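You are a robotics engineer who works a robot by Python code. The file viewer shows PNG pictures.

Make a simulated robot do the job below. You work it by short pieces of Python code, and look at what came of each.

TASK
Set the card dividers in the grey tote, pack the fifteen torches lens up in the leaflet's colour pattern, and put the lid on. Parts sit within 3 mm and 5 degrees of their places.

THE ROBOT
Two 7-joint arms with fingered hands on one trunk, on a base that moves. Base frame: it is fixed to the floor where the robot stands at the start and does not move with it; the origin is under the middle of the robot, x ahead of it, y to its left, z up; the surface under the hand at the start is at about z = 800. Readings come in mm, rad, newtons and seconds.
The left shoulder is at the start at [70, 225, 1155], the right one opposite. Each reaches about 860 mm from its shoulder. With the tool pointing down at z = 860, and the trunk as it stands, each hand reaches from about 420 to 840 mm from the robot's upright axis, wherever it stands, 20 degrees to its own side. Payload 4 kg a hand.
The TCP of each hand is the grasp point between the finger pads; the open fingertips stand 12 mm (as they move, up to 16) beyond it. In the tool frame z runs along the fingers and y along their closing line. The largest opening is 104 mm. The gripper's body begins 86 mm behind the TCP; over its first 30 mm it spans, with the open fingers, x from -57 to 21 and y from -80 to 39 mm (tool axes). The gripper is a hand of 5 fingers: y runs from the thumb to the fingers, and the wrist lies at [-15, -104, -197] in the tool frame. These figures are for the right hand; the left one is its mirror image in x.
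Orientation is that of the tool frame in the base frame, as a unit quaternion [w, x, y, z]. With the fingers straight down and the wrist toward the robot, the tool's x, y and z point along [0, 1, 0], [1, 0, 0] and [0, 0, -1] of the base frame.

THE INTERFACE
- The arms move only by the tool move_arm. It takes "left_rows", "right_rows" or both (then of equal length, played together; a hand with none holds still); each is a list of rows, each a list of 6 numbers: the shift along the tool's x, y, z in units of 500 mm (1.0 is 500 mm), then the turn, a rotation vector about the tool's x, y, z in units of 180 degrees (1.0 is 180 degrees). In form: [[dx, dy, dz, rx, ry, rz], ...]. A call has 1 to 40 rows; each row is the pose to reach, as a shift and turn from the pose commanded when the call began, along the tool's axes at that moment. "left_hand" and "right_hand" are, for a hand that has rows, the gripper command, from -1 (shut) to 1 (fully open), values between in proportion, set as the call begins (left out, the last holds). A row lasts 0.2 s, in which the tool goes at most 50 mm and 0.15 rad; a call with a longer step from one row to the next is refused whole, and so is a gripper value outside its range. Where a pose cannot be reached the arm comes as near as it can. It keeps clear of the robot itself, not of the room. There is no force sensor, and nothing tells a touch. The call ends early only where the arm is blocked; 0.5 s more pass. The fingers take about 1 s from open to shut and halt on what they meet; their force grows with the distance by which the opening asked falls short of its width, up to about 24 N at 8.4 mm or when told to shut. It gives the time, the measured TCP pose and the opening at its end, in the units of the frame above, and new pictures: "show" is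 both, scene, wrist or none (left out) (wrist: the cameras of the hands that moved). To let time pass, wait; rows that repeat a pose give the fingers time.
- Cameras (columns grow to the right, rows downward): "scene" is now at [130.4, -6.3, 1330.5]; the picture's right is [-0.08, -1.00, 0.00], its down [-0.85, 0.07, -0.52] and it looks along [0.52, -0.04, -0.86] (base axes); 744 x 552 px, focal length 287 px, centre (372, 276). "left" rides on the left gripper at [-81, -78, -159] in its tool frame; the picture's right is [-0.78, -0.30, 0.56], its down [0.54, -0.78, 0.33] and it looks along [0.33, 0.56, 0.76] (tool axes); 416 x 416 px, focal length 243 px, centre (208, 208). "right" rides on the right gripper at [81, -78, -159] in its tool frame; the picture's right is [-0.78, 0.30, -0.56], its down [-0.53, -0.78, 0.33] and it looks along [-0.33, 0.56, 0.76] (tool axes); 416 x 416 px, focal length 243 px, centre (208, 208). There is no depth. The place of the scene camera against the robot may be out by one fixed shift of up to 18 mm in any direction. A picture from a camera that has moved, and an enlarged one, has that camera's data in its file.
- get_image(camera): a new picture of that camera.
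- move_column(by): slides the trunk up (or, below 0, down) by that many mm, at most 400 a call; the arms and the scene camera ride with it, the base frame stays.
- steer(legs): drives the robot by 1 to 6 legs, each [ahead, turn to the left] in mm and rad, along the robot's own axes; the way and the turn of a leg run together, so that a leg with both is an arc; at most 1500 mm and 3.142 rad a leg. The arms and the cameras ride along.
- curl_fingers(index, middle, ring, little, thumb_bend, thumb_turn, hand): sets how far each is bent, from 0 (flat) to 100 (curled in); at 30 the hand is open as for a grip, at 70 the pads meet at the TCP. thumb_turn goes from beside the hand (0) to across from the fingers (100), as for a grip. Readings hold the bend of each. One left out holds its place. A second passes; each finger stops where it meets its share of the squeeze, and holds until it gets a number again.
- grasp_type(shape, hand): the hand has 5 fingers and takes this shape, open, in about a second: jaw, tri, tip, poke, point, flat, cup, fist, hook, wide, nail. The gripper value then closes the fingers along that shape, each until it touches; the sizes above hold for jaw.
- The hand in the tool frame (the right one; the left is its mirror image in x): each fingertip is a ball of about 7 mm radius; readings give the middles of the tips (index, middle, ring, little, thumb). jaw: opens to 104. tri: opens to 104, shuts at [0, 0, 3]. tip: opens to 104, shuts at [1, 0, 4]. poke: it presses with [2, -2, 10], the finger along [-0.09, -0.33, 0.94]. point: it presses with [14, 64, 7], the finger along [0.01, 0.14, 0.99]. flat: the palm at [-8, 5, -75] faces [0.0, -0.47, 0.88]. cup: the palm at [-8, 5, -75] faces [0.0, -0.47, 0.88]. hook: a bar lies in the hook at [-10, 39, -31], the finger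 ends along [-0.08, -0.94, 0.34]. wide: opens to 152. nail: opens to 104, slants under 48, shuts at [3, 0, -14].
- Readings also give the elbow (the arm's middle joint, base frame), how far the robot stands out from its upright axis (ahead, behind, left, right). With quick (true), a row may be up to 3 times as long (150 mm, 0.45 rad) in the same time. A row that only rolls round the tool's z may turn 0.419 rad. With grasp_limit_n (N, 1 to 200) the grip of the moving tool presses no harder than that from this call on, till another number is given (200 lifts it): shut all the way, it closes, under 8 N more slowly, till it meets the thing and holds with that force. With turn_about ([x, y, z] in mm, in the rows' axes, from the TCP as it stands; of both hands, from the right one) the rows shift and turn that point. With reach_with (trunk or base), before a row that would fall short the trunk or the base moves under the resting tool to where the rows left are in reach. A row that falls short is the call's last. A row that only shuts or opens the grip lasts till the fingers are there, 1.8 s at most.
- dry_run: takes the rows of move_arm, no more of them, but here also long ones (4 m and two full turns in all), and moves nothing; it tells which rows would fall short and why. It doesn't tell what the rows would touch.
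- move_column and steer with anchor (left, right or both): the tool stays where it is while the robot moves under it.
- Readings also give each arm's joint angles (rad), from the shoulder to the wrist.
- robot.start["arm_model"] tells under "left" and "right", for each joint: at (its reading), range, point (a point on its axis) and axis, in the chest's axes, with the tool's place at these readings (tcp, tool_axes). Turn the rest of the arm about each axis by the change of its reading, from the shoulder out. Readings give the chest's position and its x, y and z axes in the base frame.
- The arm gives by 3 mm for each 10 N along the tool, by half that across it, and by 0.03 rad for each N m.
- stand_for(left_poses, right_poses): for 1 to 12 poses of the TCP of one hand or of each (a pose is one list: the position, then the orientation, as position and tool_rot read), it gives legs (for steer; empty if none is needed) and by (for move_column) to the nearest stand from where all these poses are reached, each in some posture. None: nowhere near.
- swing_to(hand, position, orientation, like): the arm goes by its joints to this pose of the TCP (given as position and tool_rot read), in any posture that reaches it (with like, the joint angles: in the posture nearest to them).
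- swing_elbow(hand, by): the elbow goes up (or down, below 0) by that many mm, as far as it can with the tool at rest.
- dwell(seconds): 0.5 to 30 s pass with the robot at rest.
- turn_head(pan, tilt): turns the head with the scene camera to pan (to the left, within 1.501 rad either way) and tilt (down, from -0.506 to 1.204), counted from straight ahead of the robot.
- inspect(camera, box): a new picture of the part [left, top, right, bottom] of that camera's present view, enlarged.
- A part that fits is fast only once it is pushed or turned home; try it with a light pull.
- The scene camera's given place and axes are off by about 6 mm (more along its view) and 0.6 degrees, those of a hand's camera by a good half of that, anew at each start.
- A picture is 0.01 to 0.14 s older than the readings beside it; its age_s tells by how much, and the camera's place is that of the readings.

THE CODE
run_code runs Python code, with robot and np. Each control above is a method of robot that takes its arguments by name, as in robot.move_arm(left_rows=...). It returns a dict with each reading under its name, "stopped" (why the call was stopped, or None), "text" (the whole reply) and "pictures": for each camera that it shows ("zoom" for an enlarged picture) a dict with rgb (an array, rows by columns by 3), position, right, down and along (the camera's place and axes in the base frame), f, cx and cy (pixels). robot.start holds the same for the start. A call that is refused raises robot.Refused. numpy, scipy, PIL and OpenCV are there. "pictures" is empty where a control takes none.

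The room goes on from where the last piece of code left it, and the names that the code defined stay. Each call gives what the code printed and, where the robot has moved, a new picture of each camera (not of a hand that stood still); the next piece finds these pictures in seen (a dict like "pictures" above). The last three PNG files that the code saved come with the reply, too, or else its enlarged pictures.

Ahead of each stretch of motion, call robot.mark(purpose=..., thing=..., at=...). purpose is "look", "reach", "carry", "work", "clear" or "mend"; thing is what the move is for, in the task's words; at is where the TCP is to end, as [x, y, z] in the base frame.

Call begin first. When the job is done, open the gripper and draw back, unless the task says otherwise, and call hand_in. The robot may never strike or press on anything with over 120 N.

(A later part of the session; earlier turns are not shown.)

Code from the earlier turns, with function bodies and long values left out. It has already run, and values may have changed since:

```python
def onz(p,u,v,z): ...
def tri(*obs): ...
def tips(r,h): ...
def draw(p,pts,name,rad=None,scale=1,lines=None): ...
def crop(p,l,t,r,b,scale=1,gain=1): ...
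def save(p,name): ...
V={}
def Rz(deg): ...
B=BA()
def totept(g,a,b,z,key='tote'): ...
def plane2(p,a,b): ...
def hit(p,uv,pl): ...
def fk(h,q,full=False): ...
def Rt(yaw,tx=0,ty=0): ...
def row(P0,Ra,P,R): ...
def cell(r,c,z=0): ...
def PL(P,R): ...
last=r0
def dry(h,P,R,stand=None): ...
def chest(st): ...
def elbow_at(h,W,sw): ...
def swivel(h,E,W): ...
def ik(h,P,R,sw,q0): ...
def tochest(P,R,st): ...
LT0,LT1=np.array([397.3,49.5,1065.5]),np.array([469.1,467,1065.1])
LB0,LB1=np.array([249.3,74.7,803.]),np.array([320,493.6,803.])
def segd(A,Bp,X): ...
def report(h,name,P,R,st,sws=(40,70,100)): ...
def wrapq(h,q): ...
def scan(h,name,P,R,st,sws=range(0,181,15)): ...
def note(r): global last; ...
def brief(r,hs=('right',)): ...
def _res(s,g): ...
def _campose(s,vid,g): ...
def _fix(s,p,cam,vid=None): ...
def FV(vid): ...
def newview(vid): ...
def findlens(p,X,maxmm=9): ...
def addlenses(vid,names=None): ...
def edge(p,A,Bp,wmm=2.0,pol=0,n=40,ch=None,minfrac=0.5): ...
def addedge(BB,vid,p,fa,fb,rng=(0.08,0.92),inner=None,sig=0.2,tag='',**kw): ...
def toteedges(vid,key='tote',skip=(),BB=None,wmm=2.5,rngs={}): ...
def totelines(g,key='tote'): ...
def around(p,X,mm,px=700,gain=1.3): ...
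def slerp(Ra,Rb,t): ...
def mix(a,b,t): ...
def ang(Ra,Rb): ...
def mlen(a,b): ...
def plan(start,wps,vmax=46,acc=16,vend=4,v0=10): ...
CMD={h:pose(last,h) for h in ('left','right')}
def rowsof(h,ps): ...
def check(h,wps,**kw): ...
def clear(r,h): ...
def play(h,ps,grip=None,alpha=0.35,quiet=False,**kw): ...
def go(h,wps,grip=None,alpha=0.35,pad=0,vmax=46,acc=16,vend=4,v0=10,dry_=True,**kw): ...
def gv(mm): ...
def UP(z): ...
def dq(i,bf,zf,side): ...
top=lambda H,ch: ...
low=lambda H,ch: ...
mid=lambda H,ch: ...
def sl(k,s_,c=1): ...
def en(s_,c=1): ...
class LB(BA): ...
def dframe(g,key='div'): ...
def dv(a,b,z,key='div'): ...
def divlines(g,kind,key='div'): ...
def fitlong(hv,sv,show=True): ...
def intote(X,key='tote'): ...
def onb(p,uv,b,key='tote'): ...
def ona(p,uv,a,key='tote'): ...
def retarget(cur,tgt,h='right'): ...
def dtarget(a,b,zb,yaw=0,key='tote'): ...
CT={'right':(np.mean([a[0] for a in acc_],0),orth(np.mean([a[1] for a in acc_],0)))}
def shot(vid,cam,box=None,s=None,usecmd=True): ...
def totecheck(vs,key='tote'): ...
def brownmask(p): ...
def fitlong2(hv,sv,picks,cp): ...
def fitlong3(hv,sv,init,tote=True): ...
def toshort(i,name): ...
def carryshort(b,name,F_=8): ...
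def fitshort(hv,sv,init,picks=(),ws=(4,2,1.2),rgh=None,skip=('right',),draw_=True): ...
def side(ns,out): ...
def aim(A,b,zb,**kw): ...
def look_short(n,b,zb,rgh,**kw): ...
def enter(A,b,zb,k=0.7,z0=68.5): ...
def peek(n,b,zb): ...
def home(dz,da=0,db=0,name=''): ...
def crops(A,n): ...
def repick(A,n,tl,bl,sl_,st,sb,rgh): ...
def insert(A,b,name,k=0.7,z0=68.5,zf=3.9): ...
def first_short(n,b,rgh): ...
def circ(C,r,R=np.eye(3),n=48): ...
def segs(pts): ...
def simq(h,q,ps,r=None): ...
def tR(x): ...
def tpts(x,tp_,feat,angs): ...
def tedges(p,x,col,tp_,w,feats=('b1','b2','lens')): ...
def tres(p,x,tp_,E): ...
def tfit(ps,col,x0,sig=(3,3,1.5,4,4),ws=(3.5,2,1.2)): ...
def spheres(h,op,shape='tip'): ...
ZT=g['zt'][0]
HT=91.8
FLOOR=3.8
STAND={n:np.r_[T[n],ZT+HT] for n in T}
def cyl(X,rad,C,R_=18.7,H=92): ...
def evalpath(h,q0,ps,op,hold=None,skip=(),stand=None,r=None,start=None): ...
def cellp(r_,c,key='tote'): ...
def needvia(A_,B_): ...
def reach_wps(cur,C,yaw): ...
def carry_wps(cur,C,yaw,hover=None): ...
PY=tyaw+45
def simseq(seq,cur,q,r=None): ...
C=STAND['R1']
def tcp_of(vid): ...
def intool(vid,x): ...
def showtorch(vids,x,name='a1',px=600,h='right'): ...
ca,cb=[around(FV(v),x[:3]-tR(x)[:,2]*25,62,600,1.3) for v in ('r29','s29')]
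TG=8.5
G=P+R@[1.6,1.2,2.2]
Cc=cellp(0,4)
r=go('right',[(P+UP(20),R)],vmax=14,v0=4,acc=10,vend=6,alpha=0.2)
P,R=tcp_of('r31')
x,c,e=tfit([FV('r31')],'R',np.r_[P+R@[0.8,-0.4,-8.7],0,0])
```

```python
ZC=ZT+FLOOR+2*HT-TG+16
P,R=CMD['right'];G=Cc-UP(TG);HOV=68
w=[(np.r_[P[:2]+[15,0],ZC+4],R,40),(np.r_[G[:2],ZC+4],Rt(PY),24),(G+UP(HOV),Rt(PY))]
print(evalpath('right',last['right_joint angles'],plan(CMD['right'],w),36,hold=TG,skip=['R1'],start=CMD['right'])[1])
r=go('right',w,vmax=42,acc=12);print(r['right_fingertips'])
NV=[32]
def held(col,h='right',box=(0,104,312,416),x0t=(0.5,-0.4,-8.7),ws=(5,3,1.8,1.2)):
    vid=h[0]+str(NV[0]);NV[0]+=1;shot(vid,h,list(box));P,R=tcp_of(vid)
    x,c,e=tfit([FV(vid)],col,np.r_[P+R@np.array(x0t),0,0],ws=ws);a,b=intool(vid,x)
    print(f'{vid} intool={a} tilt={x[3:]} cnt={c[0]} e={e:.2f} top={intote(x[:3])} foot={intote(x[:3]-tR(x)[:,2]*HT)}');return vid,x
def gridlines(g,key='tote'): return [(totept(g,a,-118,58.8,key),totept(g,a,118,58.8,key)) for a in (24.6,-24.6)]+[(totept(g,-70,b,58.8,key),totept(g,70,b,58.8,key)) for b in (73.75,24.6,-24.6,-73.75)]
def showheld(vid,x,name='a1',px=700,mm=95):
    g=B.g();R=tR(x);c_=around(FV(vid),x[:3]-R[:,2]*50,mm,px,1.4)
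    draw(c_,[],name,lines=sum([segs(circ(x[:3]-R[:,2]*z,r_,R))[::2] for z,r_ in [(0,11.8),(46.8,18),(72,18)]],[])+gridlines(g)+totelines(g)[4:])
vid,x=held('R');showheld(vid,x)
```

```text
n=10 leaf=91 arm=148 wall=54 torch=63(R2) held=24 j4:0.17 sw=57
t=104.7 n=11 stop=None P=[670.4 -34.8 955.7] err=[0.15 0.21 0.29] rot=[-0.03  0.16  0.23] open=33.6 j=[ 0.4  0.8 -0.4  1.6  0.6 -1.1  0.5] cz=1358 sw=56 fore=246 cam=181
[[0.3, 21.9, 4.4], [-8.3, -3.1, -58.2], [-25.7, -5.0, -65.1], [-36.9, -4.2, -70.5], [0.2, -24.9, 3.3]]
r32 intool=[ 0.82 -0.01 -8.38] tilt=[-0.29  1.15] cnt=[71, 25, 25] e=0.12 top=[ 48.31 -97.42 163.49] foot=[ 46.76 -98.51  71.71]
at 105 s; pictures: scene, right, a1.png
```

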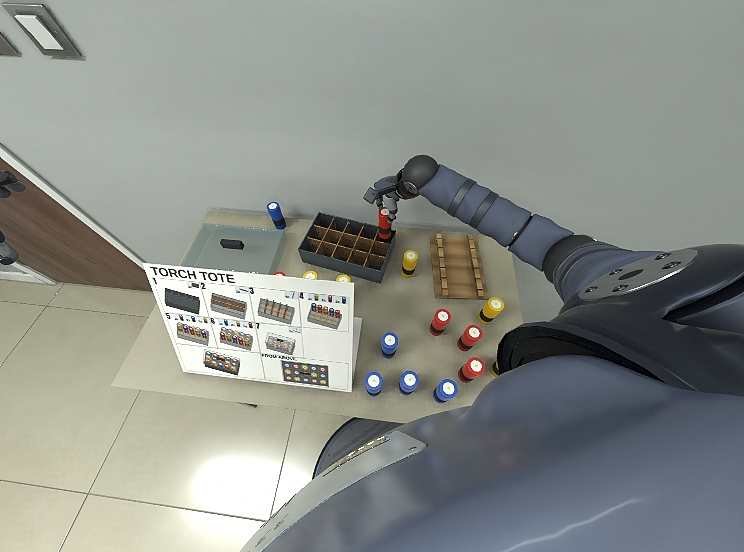

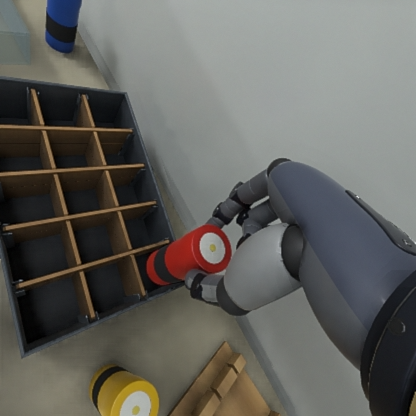

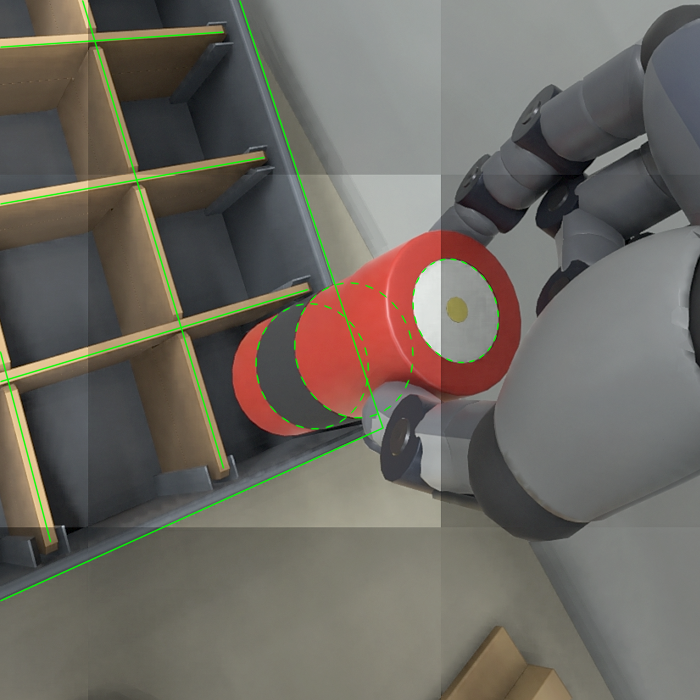

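```python
def lower(x,Cc,h='right',press=0.6,hov=None,maxtilt=4):
    tl=np.hypot(x[3],x[4]);assert tl<maxtilt,tl
    cur=(x[:3],tR(x));z0=x[2]-Cc[2]
    w1=retarget(cur,(Cc+UP(z0-9),np.eye(3)),h);w2=retarget(cur,(Cc+UP(8),np.eye(3)),h);w3=retarget(cur,(Cc-UP(press),np.eye(3)),h)
    return go(h,[(*w1,0,9),(*w2,0,20),(*w3,0,6)],alpha=0,v0=5,acc=9,vend=3)
def lenspos(h,Cc,box=(104,104,312,312)):
    vid=h[0]+str(NV[0]);NV[0]+=1;shot(vid,h,list(box));p=FV(vid);o=findlens(p,Cc,8)
    if o is None: print('no lens');return vid,None
    X=onz(p,*o,Cc[2]);P,R=tcp_of(vid);d=Rz(-B.g()['tote'][2])@(X-Cc);print(vid,'lens off (a,b)',d[:2],'intool',(X-P)@R);return vid,d[:2]
r=lower(x,Cc);print(r['right_fingertips'])
vid,d=lenspos('right',Cc,(0,104,312,416))
showheld(vid,np.r_[Cc,0,0],px=600,mm=80)
```

```text
t=106.3 n=6 stop=None P=[671.4 -35.7 887.7] err=[0.36 0.47 0.67] rot=[ 0.18  0.11 -0.01] open=33.6 j=[ 0.3  0.7 -0.5  1.5  0.5 -0.9  0.5] cz=1358 sw=57 fore=230 cam=174
[[0.3, 21.9, 4.4], [-8.3, -3.1, -58.2], [-24.9, -3.8, -65.4], [-36.9, -4.2, -70.5], [1.8, -25.3, 3.4]]
r33 lens off (a,b) [0.04 0.53] intool [ 1.42 -0.18 -8.78]
at 106 s; pictures: scene, right, a1.png
```

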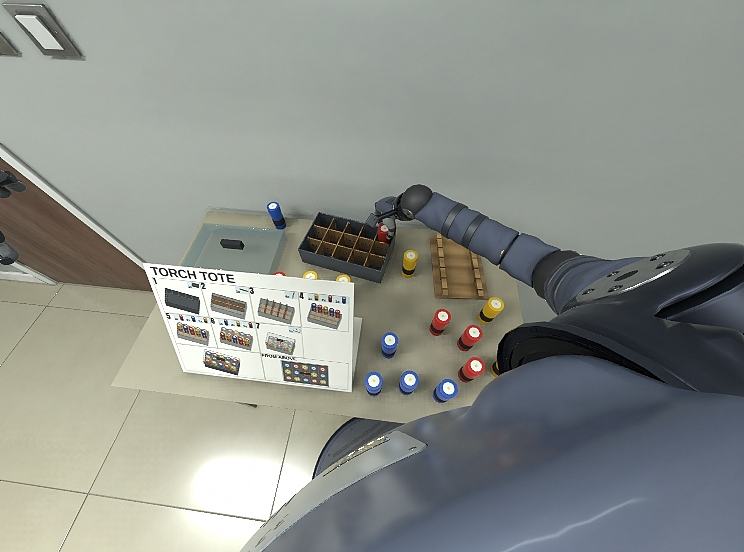

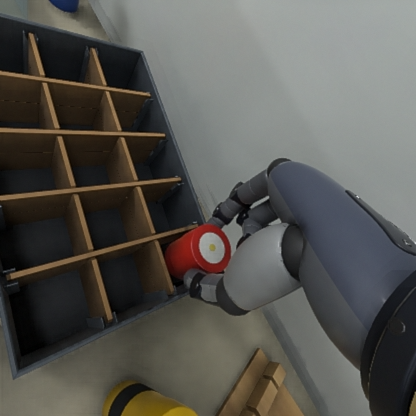

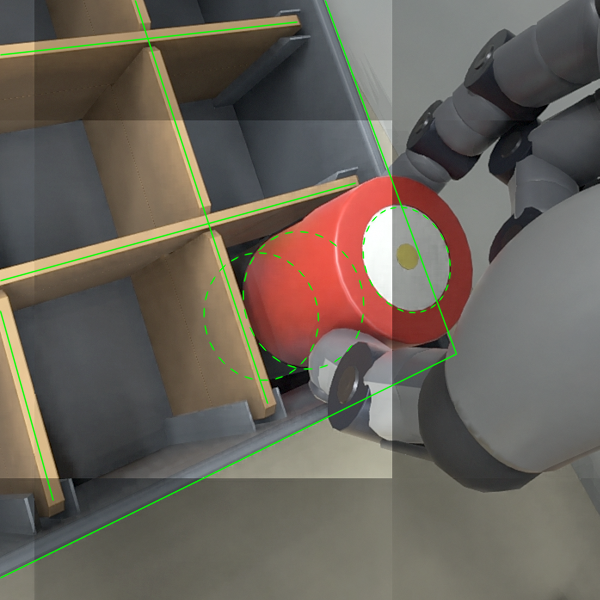

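```python
def release(name,Cc,h='right',op=50):
    robot.mark(purpose='clear',thing=name,at=[float(x) for x in CMD[h][0]+UP(55)])
    r=play(h,[CMD[h]],grip=gv(op),alpha=0.3);print([r[h+'_fingertips'][i] for i in (0,4)])
    return lenspos(h,Cc)
vid,d=release('red torch',Cc);STAND['R1']=Cc
def reach_wps(cur,C,yaw,via=None):
    P,R=cur;Rg=Rt(yaw);zc=ZT+HT+40;G=C-UP(TG)-Rg@[0.3,-1.2,0];w=[(P+UP(20),R,0,16),(np.r_[P[:2],zc+10],R,22)]
    v=via if via is not None else needvia(P,G)
    if v is not None:
        f=np.linalg.norm(v-P[:2])/(np.linalg.norm(v-P[:2])+np.linalg.norm(v-G[:2]));w.append((np.r_[v,zc+20],slerp(R,Rg,min(1,f)),70))
    return w+[(np.r_[G[:2],zc],Rg,22),(G+UP(24),Rg),(G,Rg,0,14)]
def carry_wps(cur,C,yaw,rise=0,via=None,hover=None,fyaw=0.8,z1=28):
    P,R=cur;Rg=Rt(yaw);G=C-UP(TG);w=[(P+UP(8),R,0,12)];v=via if via is not None else needvia(P,G);nxt=G[:2] if v is None else v
    tot=np.linalg.norm(nxt-P[:2])+np.linalg.norm(nxt-G[:2])
    def at(s,z):
        d1=np.linalg.norm(nxt-P[:2]);xy=P[:2]+(nxt-P[:2])*s/d1 if s<=d1 else nxt+(G[:2]-nxt)*(s-d1)/(tot-d1)
        return np.r_[xy,z],slerp(R,Rg,s/tot)
    if rise==0:
        w.append((np.r_[P[:2],ZC+6],R,34))
        if v is not None: w.append((*at(np.linalg.norm(v-P[:2]),ZC+6),60))
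    else:
        w.append((P+UP(z1),R,18));ks=[(rise,ZC+4)]
        if v is not None:
            d1=np.linalg.norm(v-P[:2]);ks.append((d1,min(ZC+4,P[2]+z1+(ZC+4-P[2]-z1)*d1/rise)))
        for s,z in sorted(ks): w.append((*at(s,z),50))
    return w+[(np.r_[G[:2],ZC+4],Rg,22),(G+UP(HOV if hover is None else hover),Rg)]
def simone(n,yaw,cell_,rise,cur,q,st,py=None,via=None,r=None):
    py=PY if py is None else py
    ps=plan(cur,reach_wps(cur,st[n],yaw,via),vend=3);q,s1,m1=evalpath('right',q,ps,46,skip=[n]+[k for k in st if np.linalg.norm(st[k][:2]-cur[0][:2])<5],stand=st,start=cur,r=r);cur=ps[-1]
    ps=plan(cur,carry_wps(cur,cellp(*cell_),py,rise,via,hover=0),vmax=42,acc=12);q,s2,m2=evalpath('right',q,ps,36,hold=TG,skip=[n],stand=st,start=cur,r=r);cur=ps[-1]
    st=dict(st);st[n]=cellp(*cell_);return cur,q,st,f'{n}({yaw},{rise})->c{cell_[0]}{cell_[1]}: {s1} || {s2}',m1,m2
def simseq(seq,r=None,cur=None,q=None):
    cur=cur or CMD['right'];q=last['right_joint angles'] if q is None else q;st=dict(STAND)
    for a in seq:
        cur,q,st,s,_,_=simone(*a[:4],cur,q,st,*a[4:],r=r);print(s)
for yaw in (24,60,90):
    simseq([('B4',yaw,(0,3),220)])
simseq([('B4',60,(0,3),220),('Y1',24,(0,2),0),('R5',120,(0,1),0),('B1',0,(0,0),300),('Y4',120,(1,0),0),('B2',100,(1,1),290),('R2',24,(1,2),170),('Y5',115,(1,3),0),('B3',105,(1,4),290),
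 ('R3',50,(2,0),230),('Y2',30,(2,1),200),('R4',105,(2,3),260),('Y3',95,(2,4),260)])
```

```text
t=107.8 n=1 stop=None P=[671.6 -35.8 887.7] err=[0.56 0.37 0.67] rot=[ 0.18  0.11 -0.01] open=49.4 j=[ 0.3  0.7 -0.5  1.5  0.5 -0.9  0.5] cz=1358 sw=57 fore=230 cam=174
[[-0.2, 31.7, 3.2], [0.4, -33.0, 2.7]]
r34 lens off (a,b) [-0.16  0.67] intool [ 1.75 -0.39 -8.71]
B4(24,220)->c03: n=14 leaf=50 arm=135 wall=53 torch=33(B2) j4:0.05 sw=32 || n=16 leaf=52 arm=138 wall=44 torch=9(R1) held=11 j4:0.10 sw=49
B4(60,220)->c03: n=14 leaf=38 arm=150 wall=53 torch=44(B2) j4:0.10 sw=67 || n=16 leaf=39 arm=152 wall=44 torch=9(R1) held=11 j4:0.15 sw=51
B4(90,220)->c03: n=15 leaf=25 arm=137 wall=53 torch=44(Y1) j4:0.20 sw=82 || n=17 leaf=31 arm=139 wall=44 torch=9(R1) held=8 j4:0.25 sw=52
B4(60,220)->c03: n=14 leaf=38 arm=150 wall=53 torch=44(B2) j4:0.10 sw=67 || n=16 leaf=39 arm=152 wall=44 torch=9(R1) held=11 j4:0.15 sw=51
Y1(24,0)->c02: n=10 leaf=99 arm=168 wall=44 torch=8(R1) j4:0.58 sw=71 || n=14 leaf=100 arm=145 wall=34 torch=9(B4) held=7 j4:0.46 sw=47
R5(120,0)->c01: n=18 leaf=54 arm=56 wall=34 torch=8(B4) j2:0.55 sw=47 || n=22 leaf=54 arm=62 wall=25 torch=9(Y1) held=12 j2:0.56 sw=48
B1(0,300)->c00: n=18 leaf=27 arm=78 wall=25 torch=8(Y1) j4:0.05 sw=-5 || n=21 leaf=33 arm=104 wall=15 torch=9(R5) held=10 j4:0.04 sw=43
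Y4(120,0)->c10: n=18 leaf=58 arm=94 wall=15 torch=8(R5) j2:0.68 sw=53 || n=22 leaf=61 arm=85 wall=63 torch=8(B1) held=12 j6:0.69 sw=45
B2(100,290)->c11: n=18 leaf=32 arm=90 wall=63 torch=8(B1) j4:0.08 sw=102 || n=19 leaf=58 arm=103 wall=73 torch=6(Y4) held=12 j4:0.13 sw=50
R2(24,170)->c12: n=15 leaf=29 arm=99 wall=73 torch=2(B1) j4:0.13 sw=119 || n=16 leaf=83 arm=117 wall=83 torch=6(B2) held=12 j4:0.16 sw=53
Y5(115,0)->c13: n=17 leaf=62 arm=121 wall=83 torch=2(R5) j4:0.90 sw=68 || n=21 leaf=68 arm=130 wall=92 torch=6(R2) held=12 j4:0.70 sw=64
B3(105,290)->c14: n=16 leaf=50 arm=134 wall=92 torch=2(Y1) j4:0.09 sw=147 || n=18 leaf=93 arm=143 wall=102 torch=6(Y5) held=12 j4:0.13 sw=71
R3(50,230)->c20: n=13 leaf=78 arm=145 wall=102 torch=2(B4) j4:0.21 sw=167 || n=19 leaf=79 arm=62 wall=112 torch=8(Y4) held=12 j4:0.14 sw=48
Y2(30,200)->c21: n=18 leaf=39 arm=67 wall=112 torch=8(Y4) j4:0.30 sw=167 || n=19 leaf=75 arm=65 wall=121 torch=6(R3) held=12 j4:0.21 sw=45
R4(105,260)->c23: n=17 leaf=21 arm=69 wall=121 torch=2(Y4) j4:0.22 sw=162 || n=18 leaf=55 arm=84 wall=141 torch=6(R2) held=12 j4:0.19 sw=75
Y3(95,260)->c24: n=16 leaf=39 arm=87 wall=141 torch=2(R2) j3:-0.04 sw=154 || n=17 leaf=46 arm=99 wall=150 torch=6(R4) held=12 j3:0.05 sw=57
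at 108 s; pictures: scene, right, 718_zoom.png, 719_zoom.png, 720_zoom.png
```

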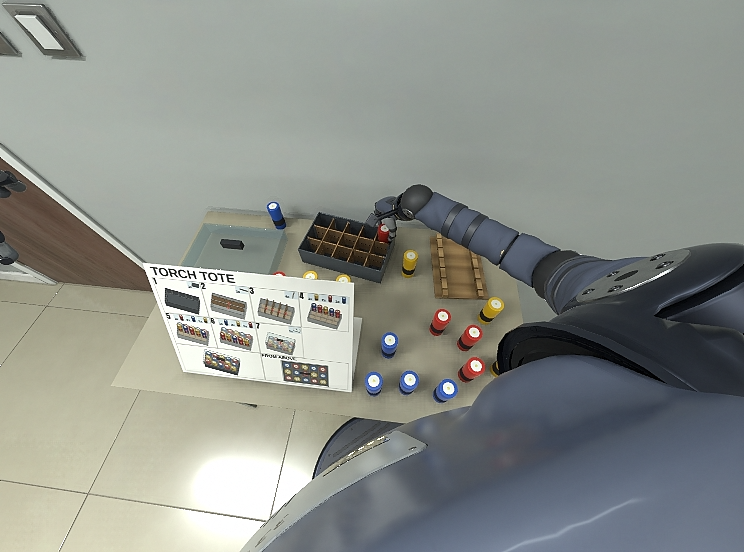

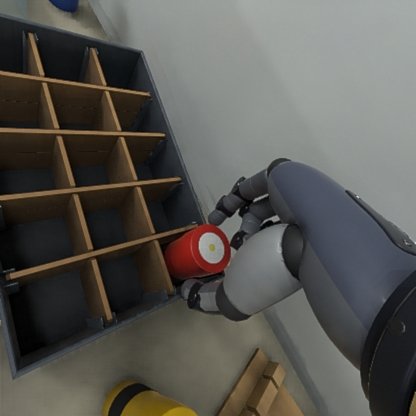

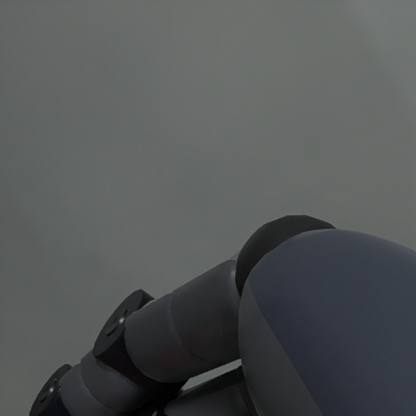

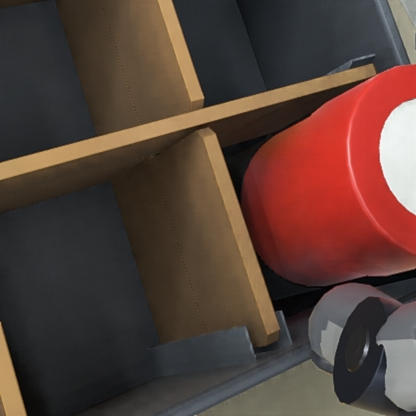

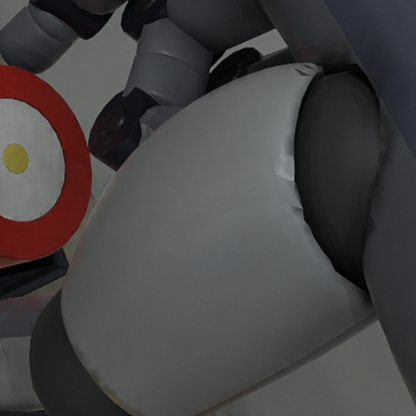

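```python
CN={'R':'red torch','B':'blue torch','Y':'yellow torch'}
PLACED={'R1':(0,4)}
def scenecheck(box=(248,184,496,334),show=None):
    vid='s'+str(NV[0]);NV[0]+=1;shot(vid,'scene',list(box));A=LB([vid]);g=B.g()
    import io,contextlib
    with contextlib.redirect_stdout(io.StringIO()):
        for w in (3,1.5):
            A.obs=[];toteedges(vid,BB=A,wmm=w);A.solve(False)
    p=A.fix(V[vid],'scene',vid);out={}
    for n,rc in PLACED.items():
        Cc=cellp(*rc);o=findlens(p,Cc,8)
        if o: out[n]=(Rz(-g['tote'][2])@(onz(p,*o,Cc[2])-Cc))[:2]
    print(vid,'edges',len(A.obs)//2,'dv',A.g()['v_'+vid][3:],' '.join(f'c{PLACED[n][0]}{PLACED[n][1]}:{np.round(d,1).tolist()}' for n,d in out.items()))
    if show: draw(around(p,totept(g,0,0,70),160,800,1.3),[cellp(*rc) for rc in PLACED.values()],show)
    return out
def reach(n,yaw,via=None,grip=None,h='right'):
    C=STAND[n];robot.mark(purpose='reach',thing=CN[n[0]],at=[float(x) for x in C-UP(TG)])
    w=reach_wps(CMD[h],C,yaw,via);ps=plan(CMD[h],w,vend=3)
    _,s,m=evalpath(h,last[h+'_joint angles'],ps,last[h+'_opening'],skip=[n]+[k for k in STAND if np.linalg.norm(STAND[k][:2]-CMD[h][0][:2])<6],start=CMD[h]);print(s)
    assert m['leaf']>15 and m['arm']>20 and m['wall']>8 and m['torch']>0,m
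    return go(h,w,grip=grip,vend=3)
def grab(n,h='right',F_=10):
    C=STAND[n];vid=h[0]+str(NV[0]);NV[0]+=1;shot(vid,h,[104,104,312,312])
    x,c,e=tfit([FV(vid)],n[0],np.r_[C,0,0],sig=(3,3,1,.5,.5),ws=(4,2,1.2));a,_=intool(vid,x);d=a-np.array([0.3 if h=='right' else -0.3,-0.8,-TG])
    print(vid,'torch off',x[:3]-C,'intool',a,c,round(e,2));assert c[0][0]>15 and np.abs(d).max()<5,(c,d)
    P,R=CMD[h]
    if abs(d[0])>1.6 or abs(d[1])>2.2 or abs(d[2])>2.5: print('centre by',d);play(h,[(P+R@d,R)],quiet=True,alpha=0)
    r=play(h,[CMD[h]],grip=-1,grasp_limit_n=F_,quiet=True);print('open',r[h+'_opening'],[r[h+'_fingertips'][i] for i in (0,4)])
    assert 31<r[h+'_opening']<39
def carry(n,rc,rise=0,via=None,py=None,h='right',hover=None):
    Cc=cellp(*rc);py=PY if py is None else py;robot.mark(purpose='carry',thing=CN[n[0]],at=[float(x) for x in Cc-UP(TG)])
    w=carry_wps(CMD[h],Cc,py,rise,via,hover);ps=plan(CMD[h],w,vmax=42,acc=12,v0=5)
    _,s,m=evalpath(h,last[h+'_joint angles'],ps,36,hold=TG,skip=[n],start=CMD[h]);print(s)
    assert m['leaf']>15 and m['arm']>20 and m['wall']>8 and m['held']>6,m
    r=go(h,w,vmax=42,acc=12,v0=5);assert r[h+'_opening']>30
    vid,x=held(n[0],h,x0t=(0.5 if h=='right' else -0.5,-0.4,-TG));showheld(vid,x,px=600);return x
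def place(n,rc,x,h='right',op=50):
    Cc=cellp(*rc);r=lower(x,Cc,h);assert not r['stopped']
    vid,d=lenspos(h,Cc)
    if d is None or np.linalg.norm(d)>2.2: print('CHECK before release');showheld(vid,np.r_[Cc,0,0],'a2',px=500,mm=60);return False
    vid,d=release(CN[n[0]],Cc,h,op);STAND[n]=Cc;PLACED[n]=rc;return d is not None and np.linalg.norm(d)<2.2
reach('B4',50);scenecheck();grab('B4');x=carry('B4',(0,3),220)
```

```text
n=14 leaf=40 arm=151 wall=53 torch=38(B2) j4:0.08 sw=58
t=111.1 n=14 stop=None P=[341.4 -20.4 883.1] err=[-0.73 -0.14 -0.51] rot=[-0.15 -0.07 -0.24] open=49.4 j=[-0.4  0.8 -0.6  2.3 -0.  -0.9  0.7] cz=1355 sw=59 fore=193 cam=160
s35 edges 4 dv [0.12 0.01 0.04] c04:[0.3, 0.6]
r36 torch off [-0.28 -0.07  0.45] intool [ 0.08 -0.81 -9.15] [[72, 23, 25]] 0.12
open 31.5 [[0.5, 21.4, 3.0], [0.1, -25.8, 3.2]]
n=15 leaf=42 arm=153 wall=44 torch=43(B2) held=9 j4:0.12 sw=52
t=116.0 n=15 stop=None P=[689.7  11.6 953.9] err=[ 1.7   0.73 -1.51] rot=[-0.1   0.06  0.07] open=31.1 j=[ 0.5  0.7 -0.5  1.5  0.5 -1.1  0.5] cz=1355 sw=51 fore=227 cam=191
r37 intool=[-0.19 -1.06 -8.7 ] tilt=[0.1  0.07] cnt=[72, 24, 24] e=0.12 top=[ 49.74 -48.95 162.01] foot=[ 49.57 -48.84  70.21]
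at 116 s; pictures: scene, right, a1.png
```

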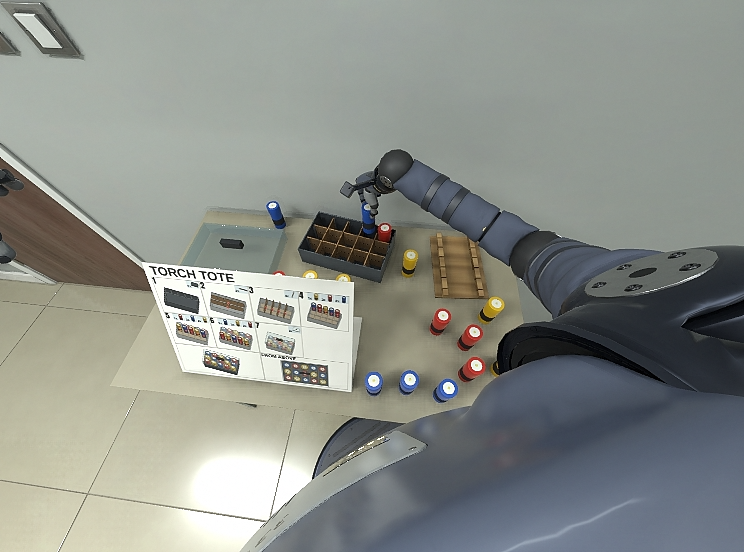

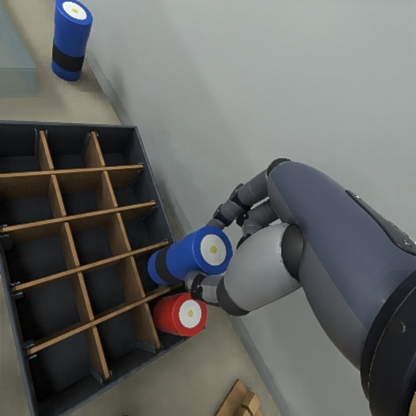

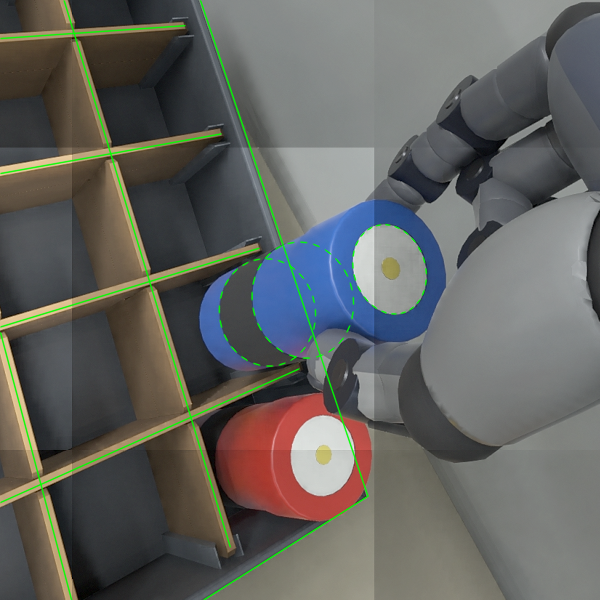

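```python
def grab(n,h='right',F_=10):
    C=STAND[n];vid=h[0]+str(NV[0]);NV[0]+=1;shot(vid,h,[104,104,312,312])
    x,c,e=tfit([FV(vid)],n[0],np.r_[C,0,0],sig=(3,3,1,.5,.5),ws=(4,2,1.2));a,_=intool(vid,x);d=a-np.array([0.3 if h=='right' else -0.3,-0.8,-TG])
    print(vid,'torch off',x[:3]-C,'intool',a,c,round(e,2));assert c[0][0]>15 and np.abs(d).max()<5,(c,d)
    P,R=CMD[h]
    if abs(d[0])>1.8 or abs(d[1])>2.4 or abs(d[2])>2.8: print('centre by',d);play(h,[(P+R@d,R)],quiet=True,alpha=0)
    r=play(h,[CMD[h]],grip=-1,grasp_limit_n=F_,quiet=True);print('open',r[h+'_opening'],[r[h+'_fingertips'][i] for i in (0,4)])
    assert 27<r[h+'_opening']<40
def carry(n,rc,rise=0,via=None,py=None,h='right',hover=None):
    Cc=cellp(*rc);py=PY if py is None else py;robot.mark(purpose='carry',thing=CN[n[0]],at=[float(x) for x in Cc-UP(TG)])
    w=carry_wps(CMD[h],Cc,py,rise,via,hover);ps=plan(CMD[h],w,vmax=42,acc=12,v0=5)
    _,s,m=evalpath(h,last[h+'_joint angles'],ps,36,hold=TG,skip=[n],start=CMD[h]);print(s)
    assert m['leaf']>15 and m['arm']>20 and m['wall']>8 and m['held']>6,m
    r=go(h,w,vmax=42,acc=12,v0=5);assert r[h+'_opening']>26
    vid,x=held(n[0],h,x0t=(0.5 if h=='right' else -0.5,-0.4,-TG));showheld(vid,x,px=600);return x
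assert place('B4',(0,3),x)
reach('Y1',24);scenecheck();grab('Y1');x=carry('Y1',(0,2),0)
```

```text
t=117.9 n=6 stop=None P=[688.   12.2 887.7] err=[-0.1   1.16 -0.17] rot=[ 0.07 -0.05  0.11] open=30.5 j=[ 0.4  0.6 -0.5  1.4  0.4 -0.9  0.5] cz=1356 sw=51 fore=207 cam=184
r38 lens off (a,b) [ 0.39 -0.21] intool [-0.91 -0.59 -8.24]
t=119.4 n=1 stop=None P=[688.   11.9 887.7] err=[-0.1   0.86 -0.17] rot=[ 0.07 -0.05  0.05] open=49.8 j=[ 0.4  0.6 -0.5  1.4  0.4 -0.9  0.5] cz=1356 sw=51 fore=208 cam=184
[[0.3, 32.1, 4.4], [-0.2, -33.2, 2.5]]
r39 lens off (a,b) [-0.75  0.05] intool [ 0.16 -1.1  -8.29]
n=10 leaf=99 arm=167 wall=44 torch=8(R1) j4:0.58 sw=72
t=121.8 n=10 stop=None P=[574.1 -97.6 884.1] err=[-0.93  0.5   0.49] rot=[-0.06 -0.1  -0.08] open=49.8 j=[-0.1  0.9 -0.4  1.8  0.4 -0.9  0.7] cz=1355 sw=72 fore=222 cam=129
s40 edges 4 dv [ 0.16 -0.01 -0.04] c04:[0.3, 0.7] c03:[-0.2, 0.2]
r41 torch off [ 0.08 -0.27  0.3 ] intool [-0.6  -0.98 -8.79] [[31, 26, 26]] 0.11
open 31.9 [[0.6, 23.3, 4.4], [-0.3, -23.6, 2.2]]
n=12 leaf=99 arm=165 wall=34 torch=44(R1) held=9 j4:0.46 sw=48
t=126.2 n=12 stop=None P=[705.7  56.8 953.5] err=[-0.05  0.04 -1.91] rot=[-0.1   0.06  0.07] open=32.1 j=[ 0.6  0.6 -0.6  1.4  0.5 -1.1  0.5] cz=1355 sw=47 fore=208 cam=199
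r42 intool=[-0.79  0.34 -8.96] tilt=[-0.55  0.83] cnt=[72, 25, 25] e=0.13 top=[ 50.09  -0.13 162.94] foot=[49.17 -1.43 71.16]
at 126 s; pictures: scene, right, a1.png
```

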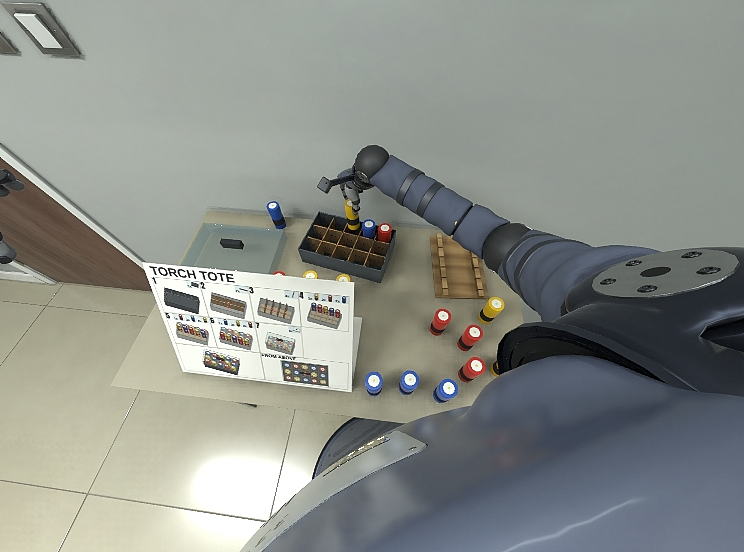

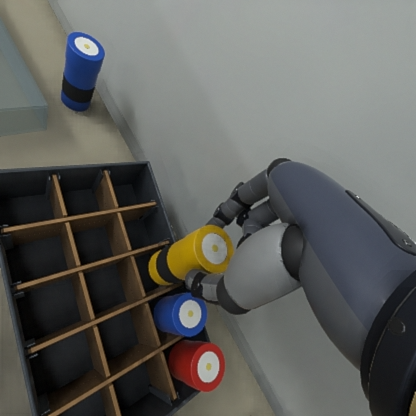

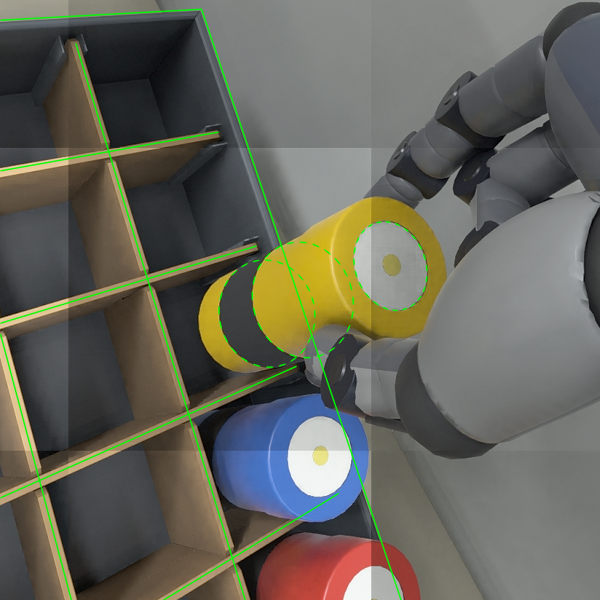

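```python
assert place('Y1',(0,2),x)
reach('R5',120);scenecheck();grab('R5');x=carry('R5',(0,1),0)
```

```text
t=127.9 n=6 stop=None P=[706.4  57.9 887.6] err=[1.24 0.64 0.81] rot=[-0.16  0.3  -0.21] open=32.1 j=[ 0.6  0.5 -0.6  1.2  0.4 -0.9  0.5] cz=1355 sw=46 fore=187 cam=193
no lens
CHECK before release
Traceback (most recent call last):
  File "code66", line 2, in <module>
    assert place('Y1',(0,2),x)
           ~~~~~^^^^^^^^^^^^^^
AssertionError
at 128 s; pictures: scene, right, a2.png
```

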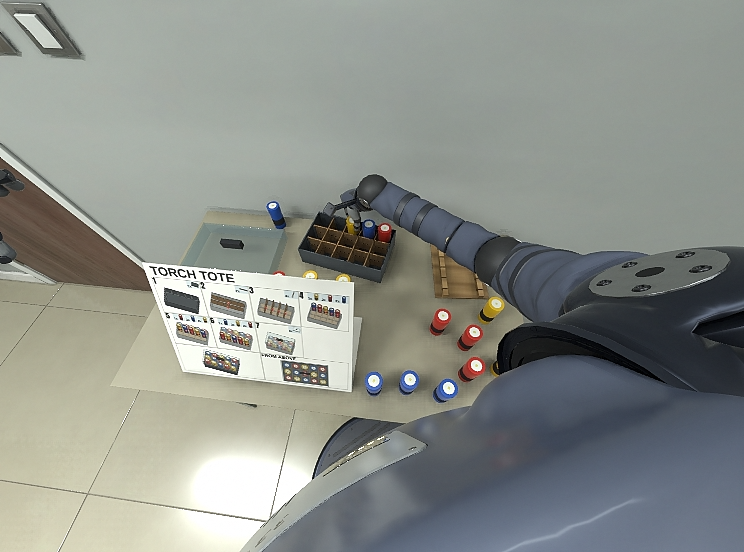

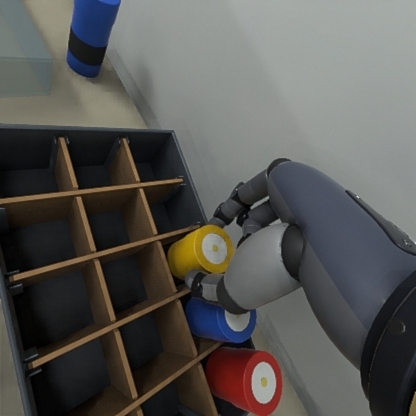

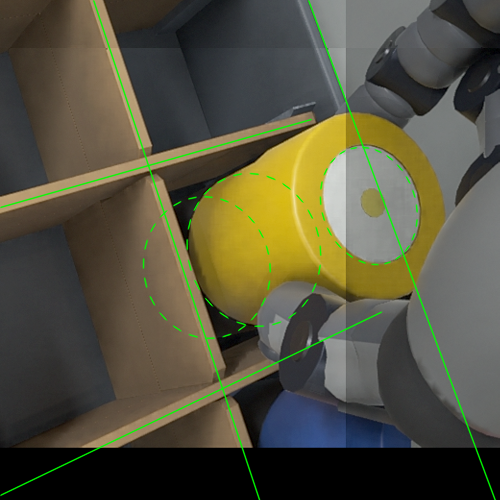

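```python
BX={'right':(136,190,240,294),'left':(176,190,280,294)};BXW={'right':(32,86,344,398),'left':(72,86,384,398)}
def lenspos(h,Cc,box=None):
    vid=h[0]+str(NV[0]);NV[0]+=1;shot(vid,h,list(box or BX[h]));p=FV(vid)
    x,c,e=tfit([p],CURCOL[0],np.r_[Cc,0,0],sig=(4,4,0.15,1,1),ws=(4,2,1.2))
    if c[0][0]<25: print('no lens',c);return vid,None
    P,R=tcp_of(vid);d=Rz(-B.g()['tote'][2])@(x[:3]-Cc);print(vid,'lens off (a,b)',d[:2],'intool',(x[:3]-P)@R,c[0]);return vid,d[:2]
CURCOL=['Y']
def held(col,h='right',x0t=(0.5,-0.4,-8.7),ws=(5,3,1.8,1.2)):
    CURCOL[0]=col;vid=h[0]+str(NV[0]);NV[0]+=1;shot(vid,h,list(BXW[h]));P,R=tcp_of(vid)
    x,c,e=tfit([FV(vid)],col,np.r_[P+R@np.array(x0t),0,0],ws=ws);a,b=intool(vid,x)
    print(f'{vid} intool={a} tilt={x[3:]} cnt={c[0]} e={e:.2f} top={intote(x[:3])} foot={intote(x[:3]-tR(x)[:,2]*HT)}');return vid,x
def grab(n,h='right',F_=10):
    C=STAND[n];vid=h[0]+str(NV[0]);NV[0]+=1;shot(vid,h,list(BX[h]))
    x,c,e=tfit([FV(vid)],n[0],np.r_[C,0,0],sig=(3,3,1,.5,.5),ws=(4,2,1.2));a,_=intool(vid,x);d=a-np.array([0.3 if h=='right' else -0.3,-0.8,-TG])
    print(vid,'torch off',x[:3]-C,'intool',a,c,round(e,2));assert c[0][0]>15 and np.abs(d).max()<5,(c,d)
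    P,R=CMD[h]
    if abs(d[0])>1.8 or abs(d[1])>2.4 or abs(d[2])>2.8: print('centre by',d);play(h,[(P+R@d,R)],quiet=True,alpha=0)
    r=play(h,[CMD[h]],grip=-1,grasp_limit_n=F_,quiet=True);print('open',r[h+'_opening'],[r[h+'_fingertips'][i] for i in (0,4)])
    assert 27<r[h+'_opening']<40
Cc=cellp(0,2);vid,d=lenspos('right',Cc);assert np.linalg.norm(d)<2
vid,d=release('yellow torch',Cc);STAND['Y1']=Cc;PLACED['Y1']=(0,2);assert np.linalg.norm(d)<2.2
reach('R5',120);scenecheck();grab('R5');x=carry('R5',(0,1),0)
```

```text
r44 lens off (a,b) [0.71 0.17] intool [-0.99  0.5  -8.69] [72, 19, 0]
t=129.4 n=1 stop=None P=[706.5  58.  887.5] err=[1.34 0.74 0.71] rot=[-0.16  0.3  -0.21] open=49.3 j=[ 0.6  0.5 -0.6  1.2  0.4 -0.9  0.5] cz=1355 sw=46 fore=186 cam=193
[[0.2, 30.7, 3.8], [0.2, -32.4, 3.5]]
r45 lens off (a,b) [0.76 0.21] intool [-1.03  0.32 -8.71] [72, 21, 0]
n=18 leaf=54 arm=56 wall=35 torch=8(B4) j2:0.55 sw=47
t=133.4 n=18 stop=None P=[524.3 256.6 884.7] err=[-0.01  0.04  1.09] rot=[ 0.03 -0.11  0.02] open=49.4 j=[ 0.8  0.2 -0.9  0.8  1.3 -1.2 -1.3] cz=1355 sw=47 fore=102 cam=81
s46 edges 3 dv [0.08 0.04 0.02] 
r47 torch off [-0.42 -0.42 -0.07] intool [ 0.47 -1.62 -7.77] [[49, 25, 25]] 0.1
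open 31.6 [[0.4, 21.6, 4.7], [0.3, -24.7, 3.3]]
n=20 leaf=54 arm=60 wall=25 torch=33(Y4) held=12 j2:0.57 sw=48
t=139.3 n=20 stop=None P=[723.5 102.7 954.7] err=[ 0.    0.05 -0.71] rot=[0.35 0.32 0.23] open=31.1 j=[ 0.8  0.5 -0.7  1.2  0.5 -1.1  0.5] cz=1356 sw=49 fore=198 cam=209
r48 intool=[ 0.6  -0.17 -7.18] tilt=[-0.45  0.73] cnt=[72, 25, 25] e=0.14 top=[ 49.    49.67 161.84] foot=[48.16 48.58 70.05]
at 139 s; pictures: scene, right, a1.png
```

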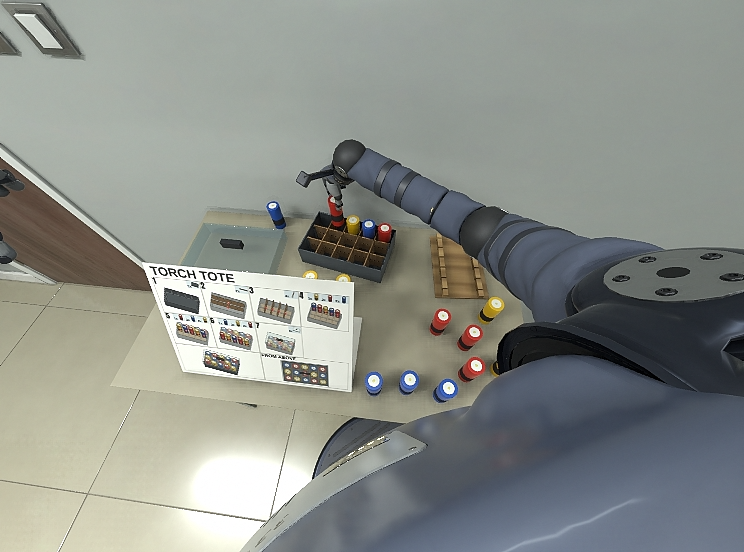

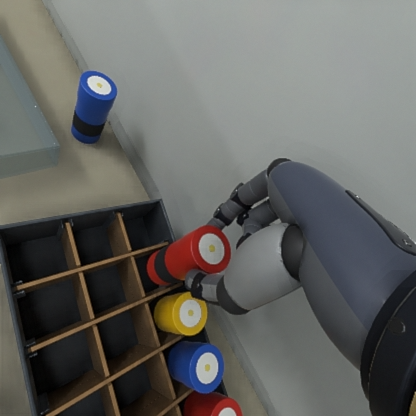

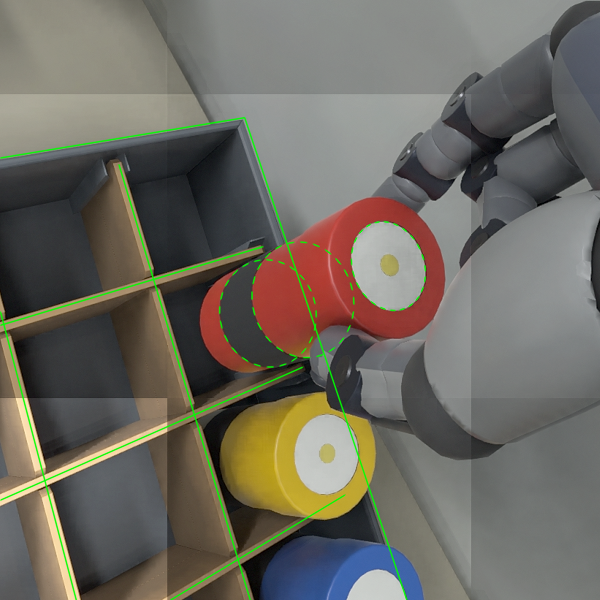

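```python
ok=place('R5',(0,1),x);print(ok)
for yaw in (-25,0,25,50,75,100):
    simseq([('B1',yaw,(0,0),300)]);print('   ',check('right',reach_wps(CMD['right'],STAND['B1'],yaw),vend=3))
save(crop(V[f'r{NV[0]-1}'],544,760,960,1176,0.5),'a1')
```

```text
t=141.0 n=6 stop=None P=[723.1 103.4 889.3] err=[-0.6   1.22  0.98] rot=[ 0.17 -0.13  0.15] open=31.3 j=[ 0.7  0.4 -0.7  1.   0.4 -0.9  0.5] cz=1356 sw=48 fore=173 cam=201
r49 lens off (a,b) [-0.29  0.09] intool [-0.08 -0.08 -7.03] [72, 17, 0]
t=142.5 n=1 stop=None P=[724.4 103.5 887.2] err=[ 0.7   1.32 -1.12] rot=[0.3  0.06 0.15] open=49.6 j=[ 0.7  0.4 -0.7  1.   0.4 -0.9  0.5] cz=1356 sw=49 fore=174 cam=203
[[-0.7, 31.8, 4.3], [-0.9, -32.7, 2.6]]
r50 lens off (a,b) [0.44 0.49] intool [-0.38  0.33 -8.56] [72, 17, 0]
True
B1(-25,300)->c00: n=18 leaf=28 arm=66 wall=25 torch=8(Y1) j6:-0.09 sw=-6 || n=21 leaf=34 arm=97 wall=15 torch=9(R5) held=10 j6:-0.04 sw=42
    (18, 'every row is in reach')
B1(0,300)->c00: n=18 leaf=27 arm=78 wall=25 torch=8(Y1) j4:0.04 sw=-5 || n=21 leaf=33 arm=103 wall=15 torch=9(R5) held=10 j4:0.04 sw=43
    (18, 'every row is in reach')
B1(25,300)->c00: n=18 leaf=13 arm=92 wall=25 torch=8(Y1) j4:0.01 sw=0 || n=21 leaf=16 arm=104 wall=15 torch=9(R5) held=10 j4:0.02 sw=44
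    (18, "right hand would fall short: row 14 (row 14: the arm would meet the robot's body; short by 5.0 mm and 0.0 rad; another posture of the arm reaches the last pose; with reach_with the robot looks for a place from which the rows are in reach)")
B1(50,300)->c00: n=18 leaf=12 arm=106 wall=25 torch=8(Y1) j4:0.01 sw=20 || n=21 leaf=17 arm=105 wall=15 torch=9(R5) held=10 j4:0.03 sw=45
    (18, 'every row is in reach')
B1(75,300)->c00: n=18 leaf=21 arm=121 wall=25 torch=8(Y1) j4:0.04 sw=49 || n=21 leaf=21 arm=106 wall=15 torch=9(R5) held=10 j4:0.08 sw=45
    (18, 'every row is in reach')
B1(100,300)->c00: n=18 leaf=17 arm=125 wall=25 torch=8(Y1) j4:0.11 sw=66 || n=21 leaf=18 arm=107 wall=15 torch=9(R5) held=10 j4:0.15 sw=46
    (18, 'every row is in reach')
at 142 s; pictures: scene, right, a1.png
```

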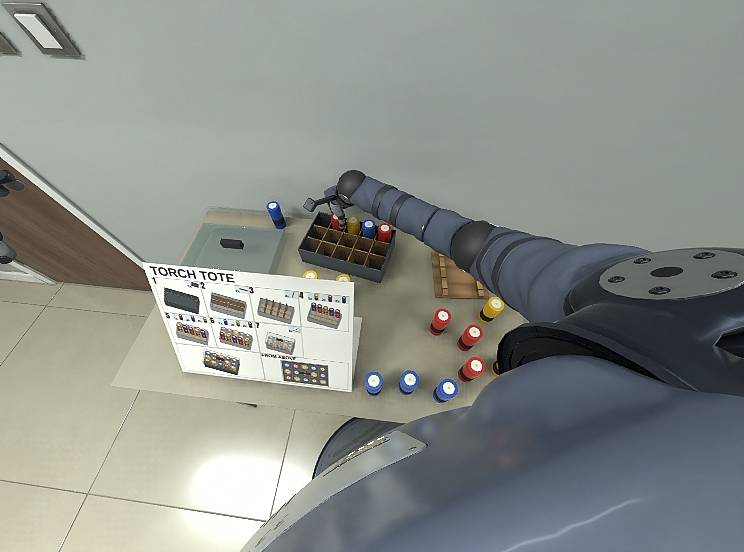

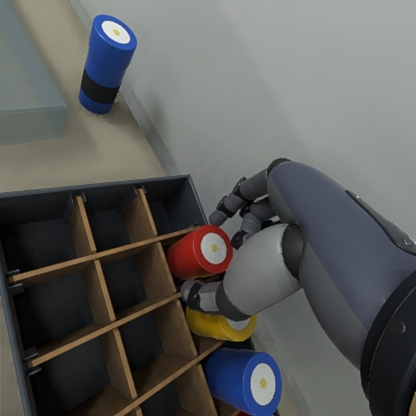

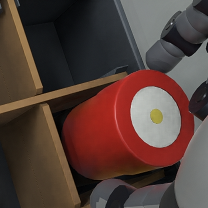

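```python
draw(around(FV('s2'),[320,50,920],220,800,1),[],'a1',lines=[(LT0,LB0),(LT0,LT1),(LB0,LB1)])
for yaw in (80,90,100):
  for via in ([385,-62],[330,-62],[305,-45]):
    simseq([('B1',yaw,(0,0),300,PY,np.array(via,float))])
```

```text
B1(80,300)->c00: n=18 leaf=21 arm=124 wall=25 torch=8(Y1) j4:0.05 sw=54 || n=21 leaf=22 arm=106 wall=15 torch=9(R5) held=10 j4:0.09 sw=46
B1(80,300)->c00: n=18 leaf=21 arm=113 wall=25 torch=8(Y1) j4:0.03 sw=54 || n=21 leaf=22 arm=105 wall=15 torch=9(R5) held=10 j4:0.06 sw=45
B1(80,300)->c00: n=18 leaf=21 arm=105 wall=25 torch=8(Y1) j4:0.02 sw=55 || n=21 leaf=21 arm=105 wall=15 torch=9(R5) held=10 j4:0.06 sw=45
B1(90,300)->c00: n=18 leaf=18 arm=129 wall=25 torch=8(Y1) j4:0.08 sw=61 || n=21 leaf=19 arm=106 wall=15 torch=9(R5) held=10 j4:0.12 sw=46
B1(90,300)->c00: n=18 leaf=18 arm=119 wall=25 torch=8(Y1) j4:0.06 sw=61 || n=21 leaf=19 arm=106 wall=15 torch=9(R5) held=10 j4:0.09 sw=45
B1(90,300)->c00: n=18 leaf=18 arm=110 wall=25 torch=8(Y1) j4:0.05 sw=62 || n=21 leaf=19 arm=106 wall=15 torch=9(R5) held=10 j4:0.09 sw=46
B1(100,300)->c00: n=18 leaf=17 arm=125 wall=25 torch=8(Y1) j4:0.11 sw=66 || n=21 leaf=18 arm=107 wall=15 torch=9(R5) held=10 j4:0.15 sw=46
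B1(100,300)->c00: n=18 leaf=17 arm=124 wall=25 torch=8(Y1) j4:0.09 sw=66 || n=21 leaf=18 arm=106 wall=15 torch=9(R5) held=10 j4:0.12 sw=46
B1(100,300)->c00: n=18 leaf=17 arm=116 wall=25 torch=8(Y1) j4:0.07 sw=67 || n=21 leaf=17 arm=106 wall=15 torch=9(R5) held=10 j4:0.11 sw=46
at 142 s; pictures: a1.png
```

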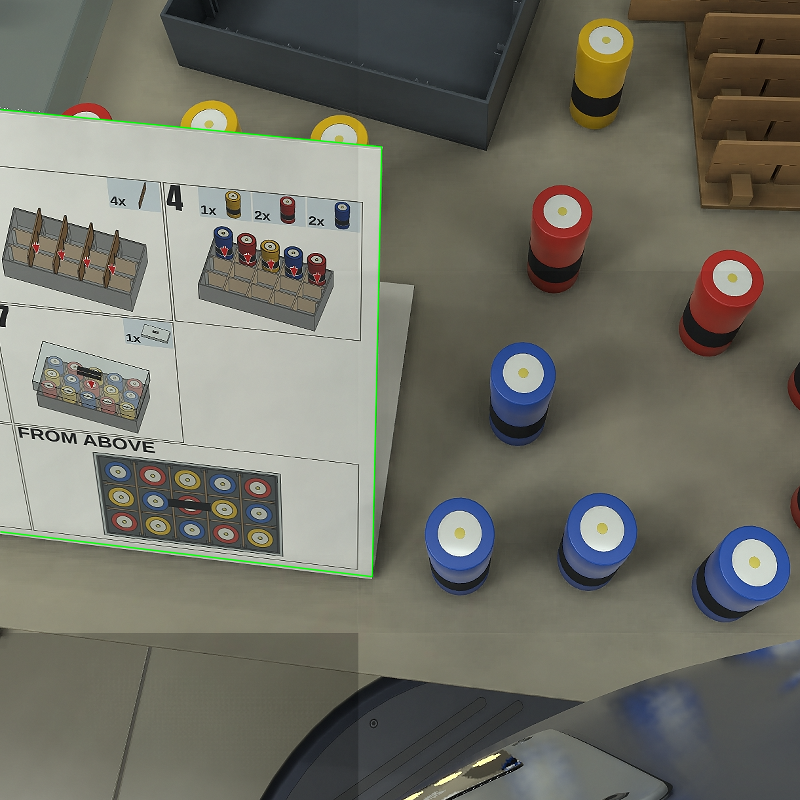

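```python
via=np.array([370,-62.])
reach('B1',82,via);scenecheck();grab('B1');x=carry('B1',(0,0),300,via)
```

```text
n=18 leaf=20 arm=122 wall=25 torch=7(Y1) j4:0.05 sw=56
t=146.5 n=18 stop=None P=[252.4  22.4 884. ] err=[-2.    0.21  0.39] rot=[-0.11  0.12 -0.15] open=49.7 j=[-0.1  0.9 -1.   2.3  0.1 -0.8  0.3] cz=1356 sw=56 fore=191 cam=220
s51 edges 4 dv [ 0.15  0.04 -0.01] c04:[0.4, 0.6] c03:[-0.2, 0.1] c02:[1.0, 0.5] c01:[0.5, 0.7]
r52 torch off [-0.46 -0.01  0.41] intool [-0.9  -1.98 -8.56] [[41, 24, 24]] 0.12
open 32.2 [[1.9, 22.1, 4.2], [0.1, -25.0, 2.4]]
n=19 leaf=22 arm=135 wall=15 torch=22(B2) held=11 j4:0.09 sw=47
t=152.3 n=19 stop=None P=[739.8 150.4 955.4] err=[-1.44  1.86 -0.01] rot=[-0.25  0.03  0.23] open=32.1 j=[ 0.9  0.3 -0.7  1.   0.4 -1.   0.5] cz=1355 sw=47 fore=181 cam=216
r53 intool=[-0.83 -0.68 -8.29] tilt=[0.2  0.54] cnt=[72, 25, 24] e=0.12 top=[ 48.45  98.04 163.7 ] foot=[47.53 98.03 71.9 ]
at 152 s; pictures: scene, right, a1.png
```

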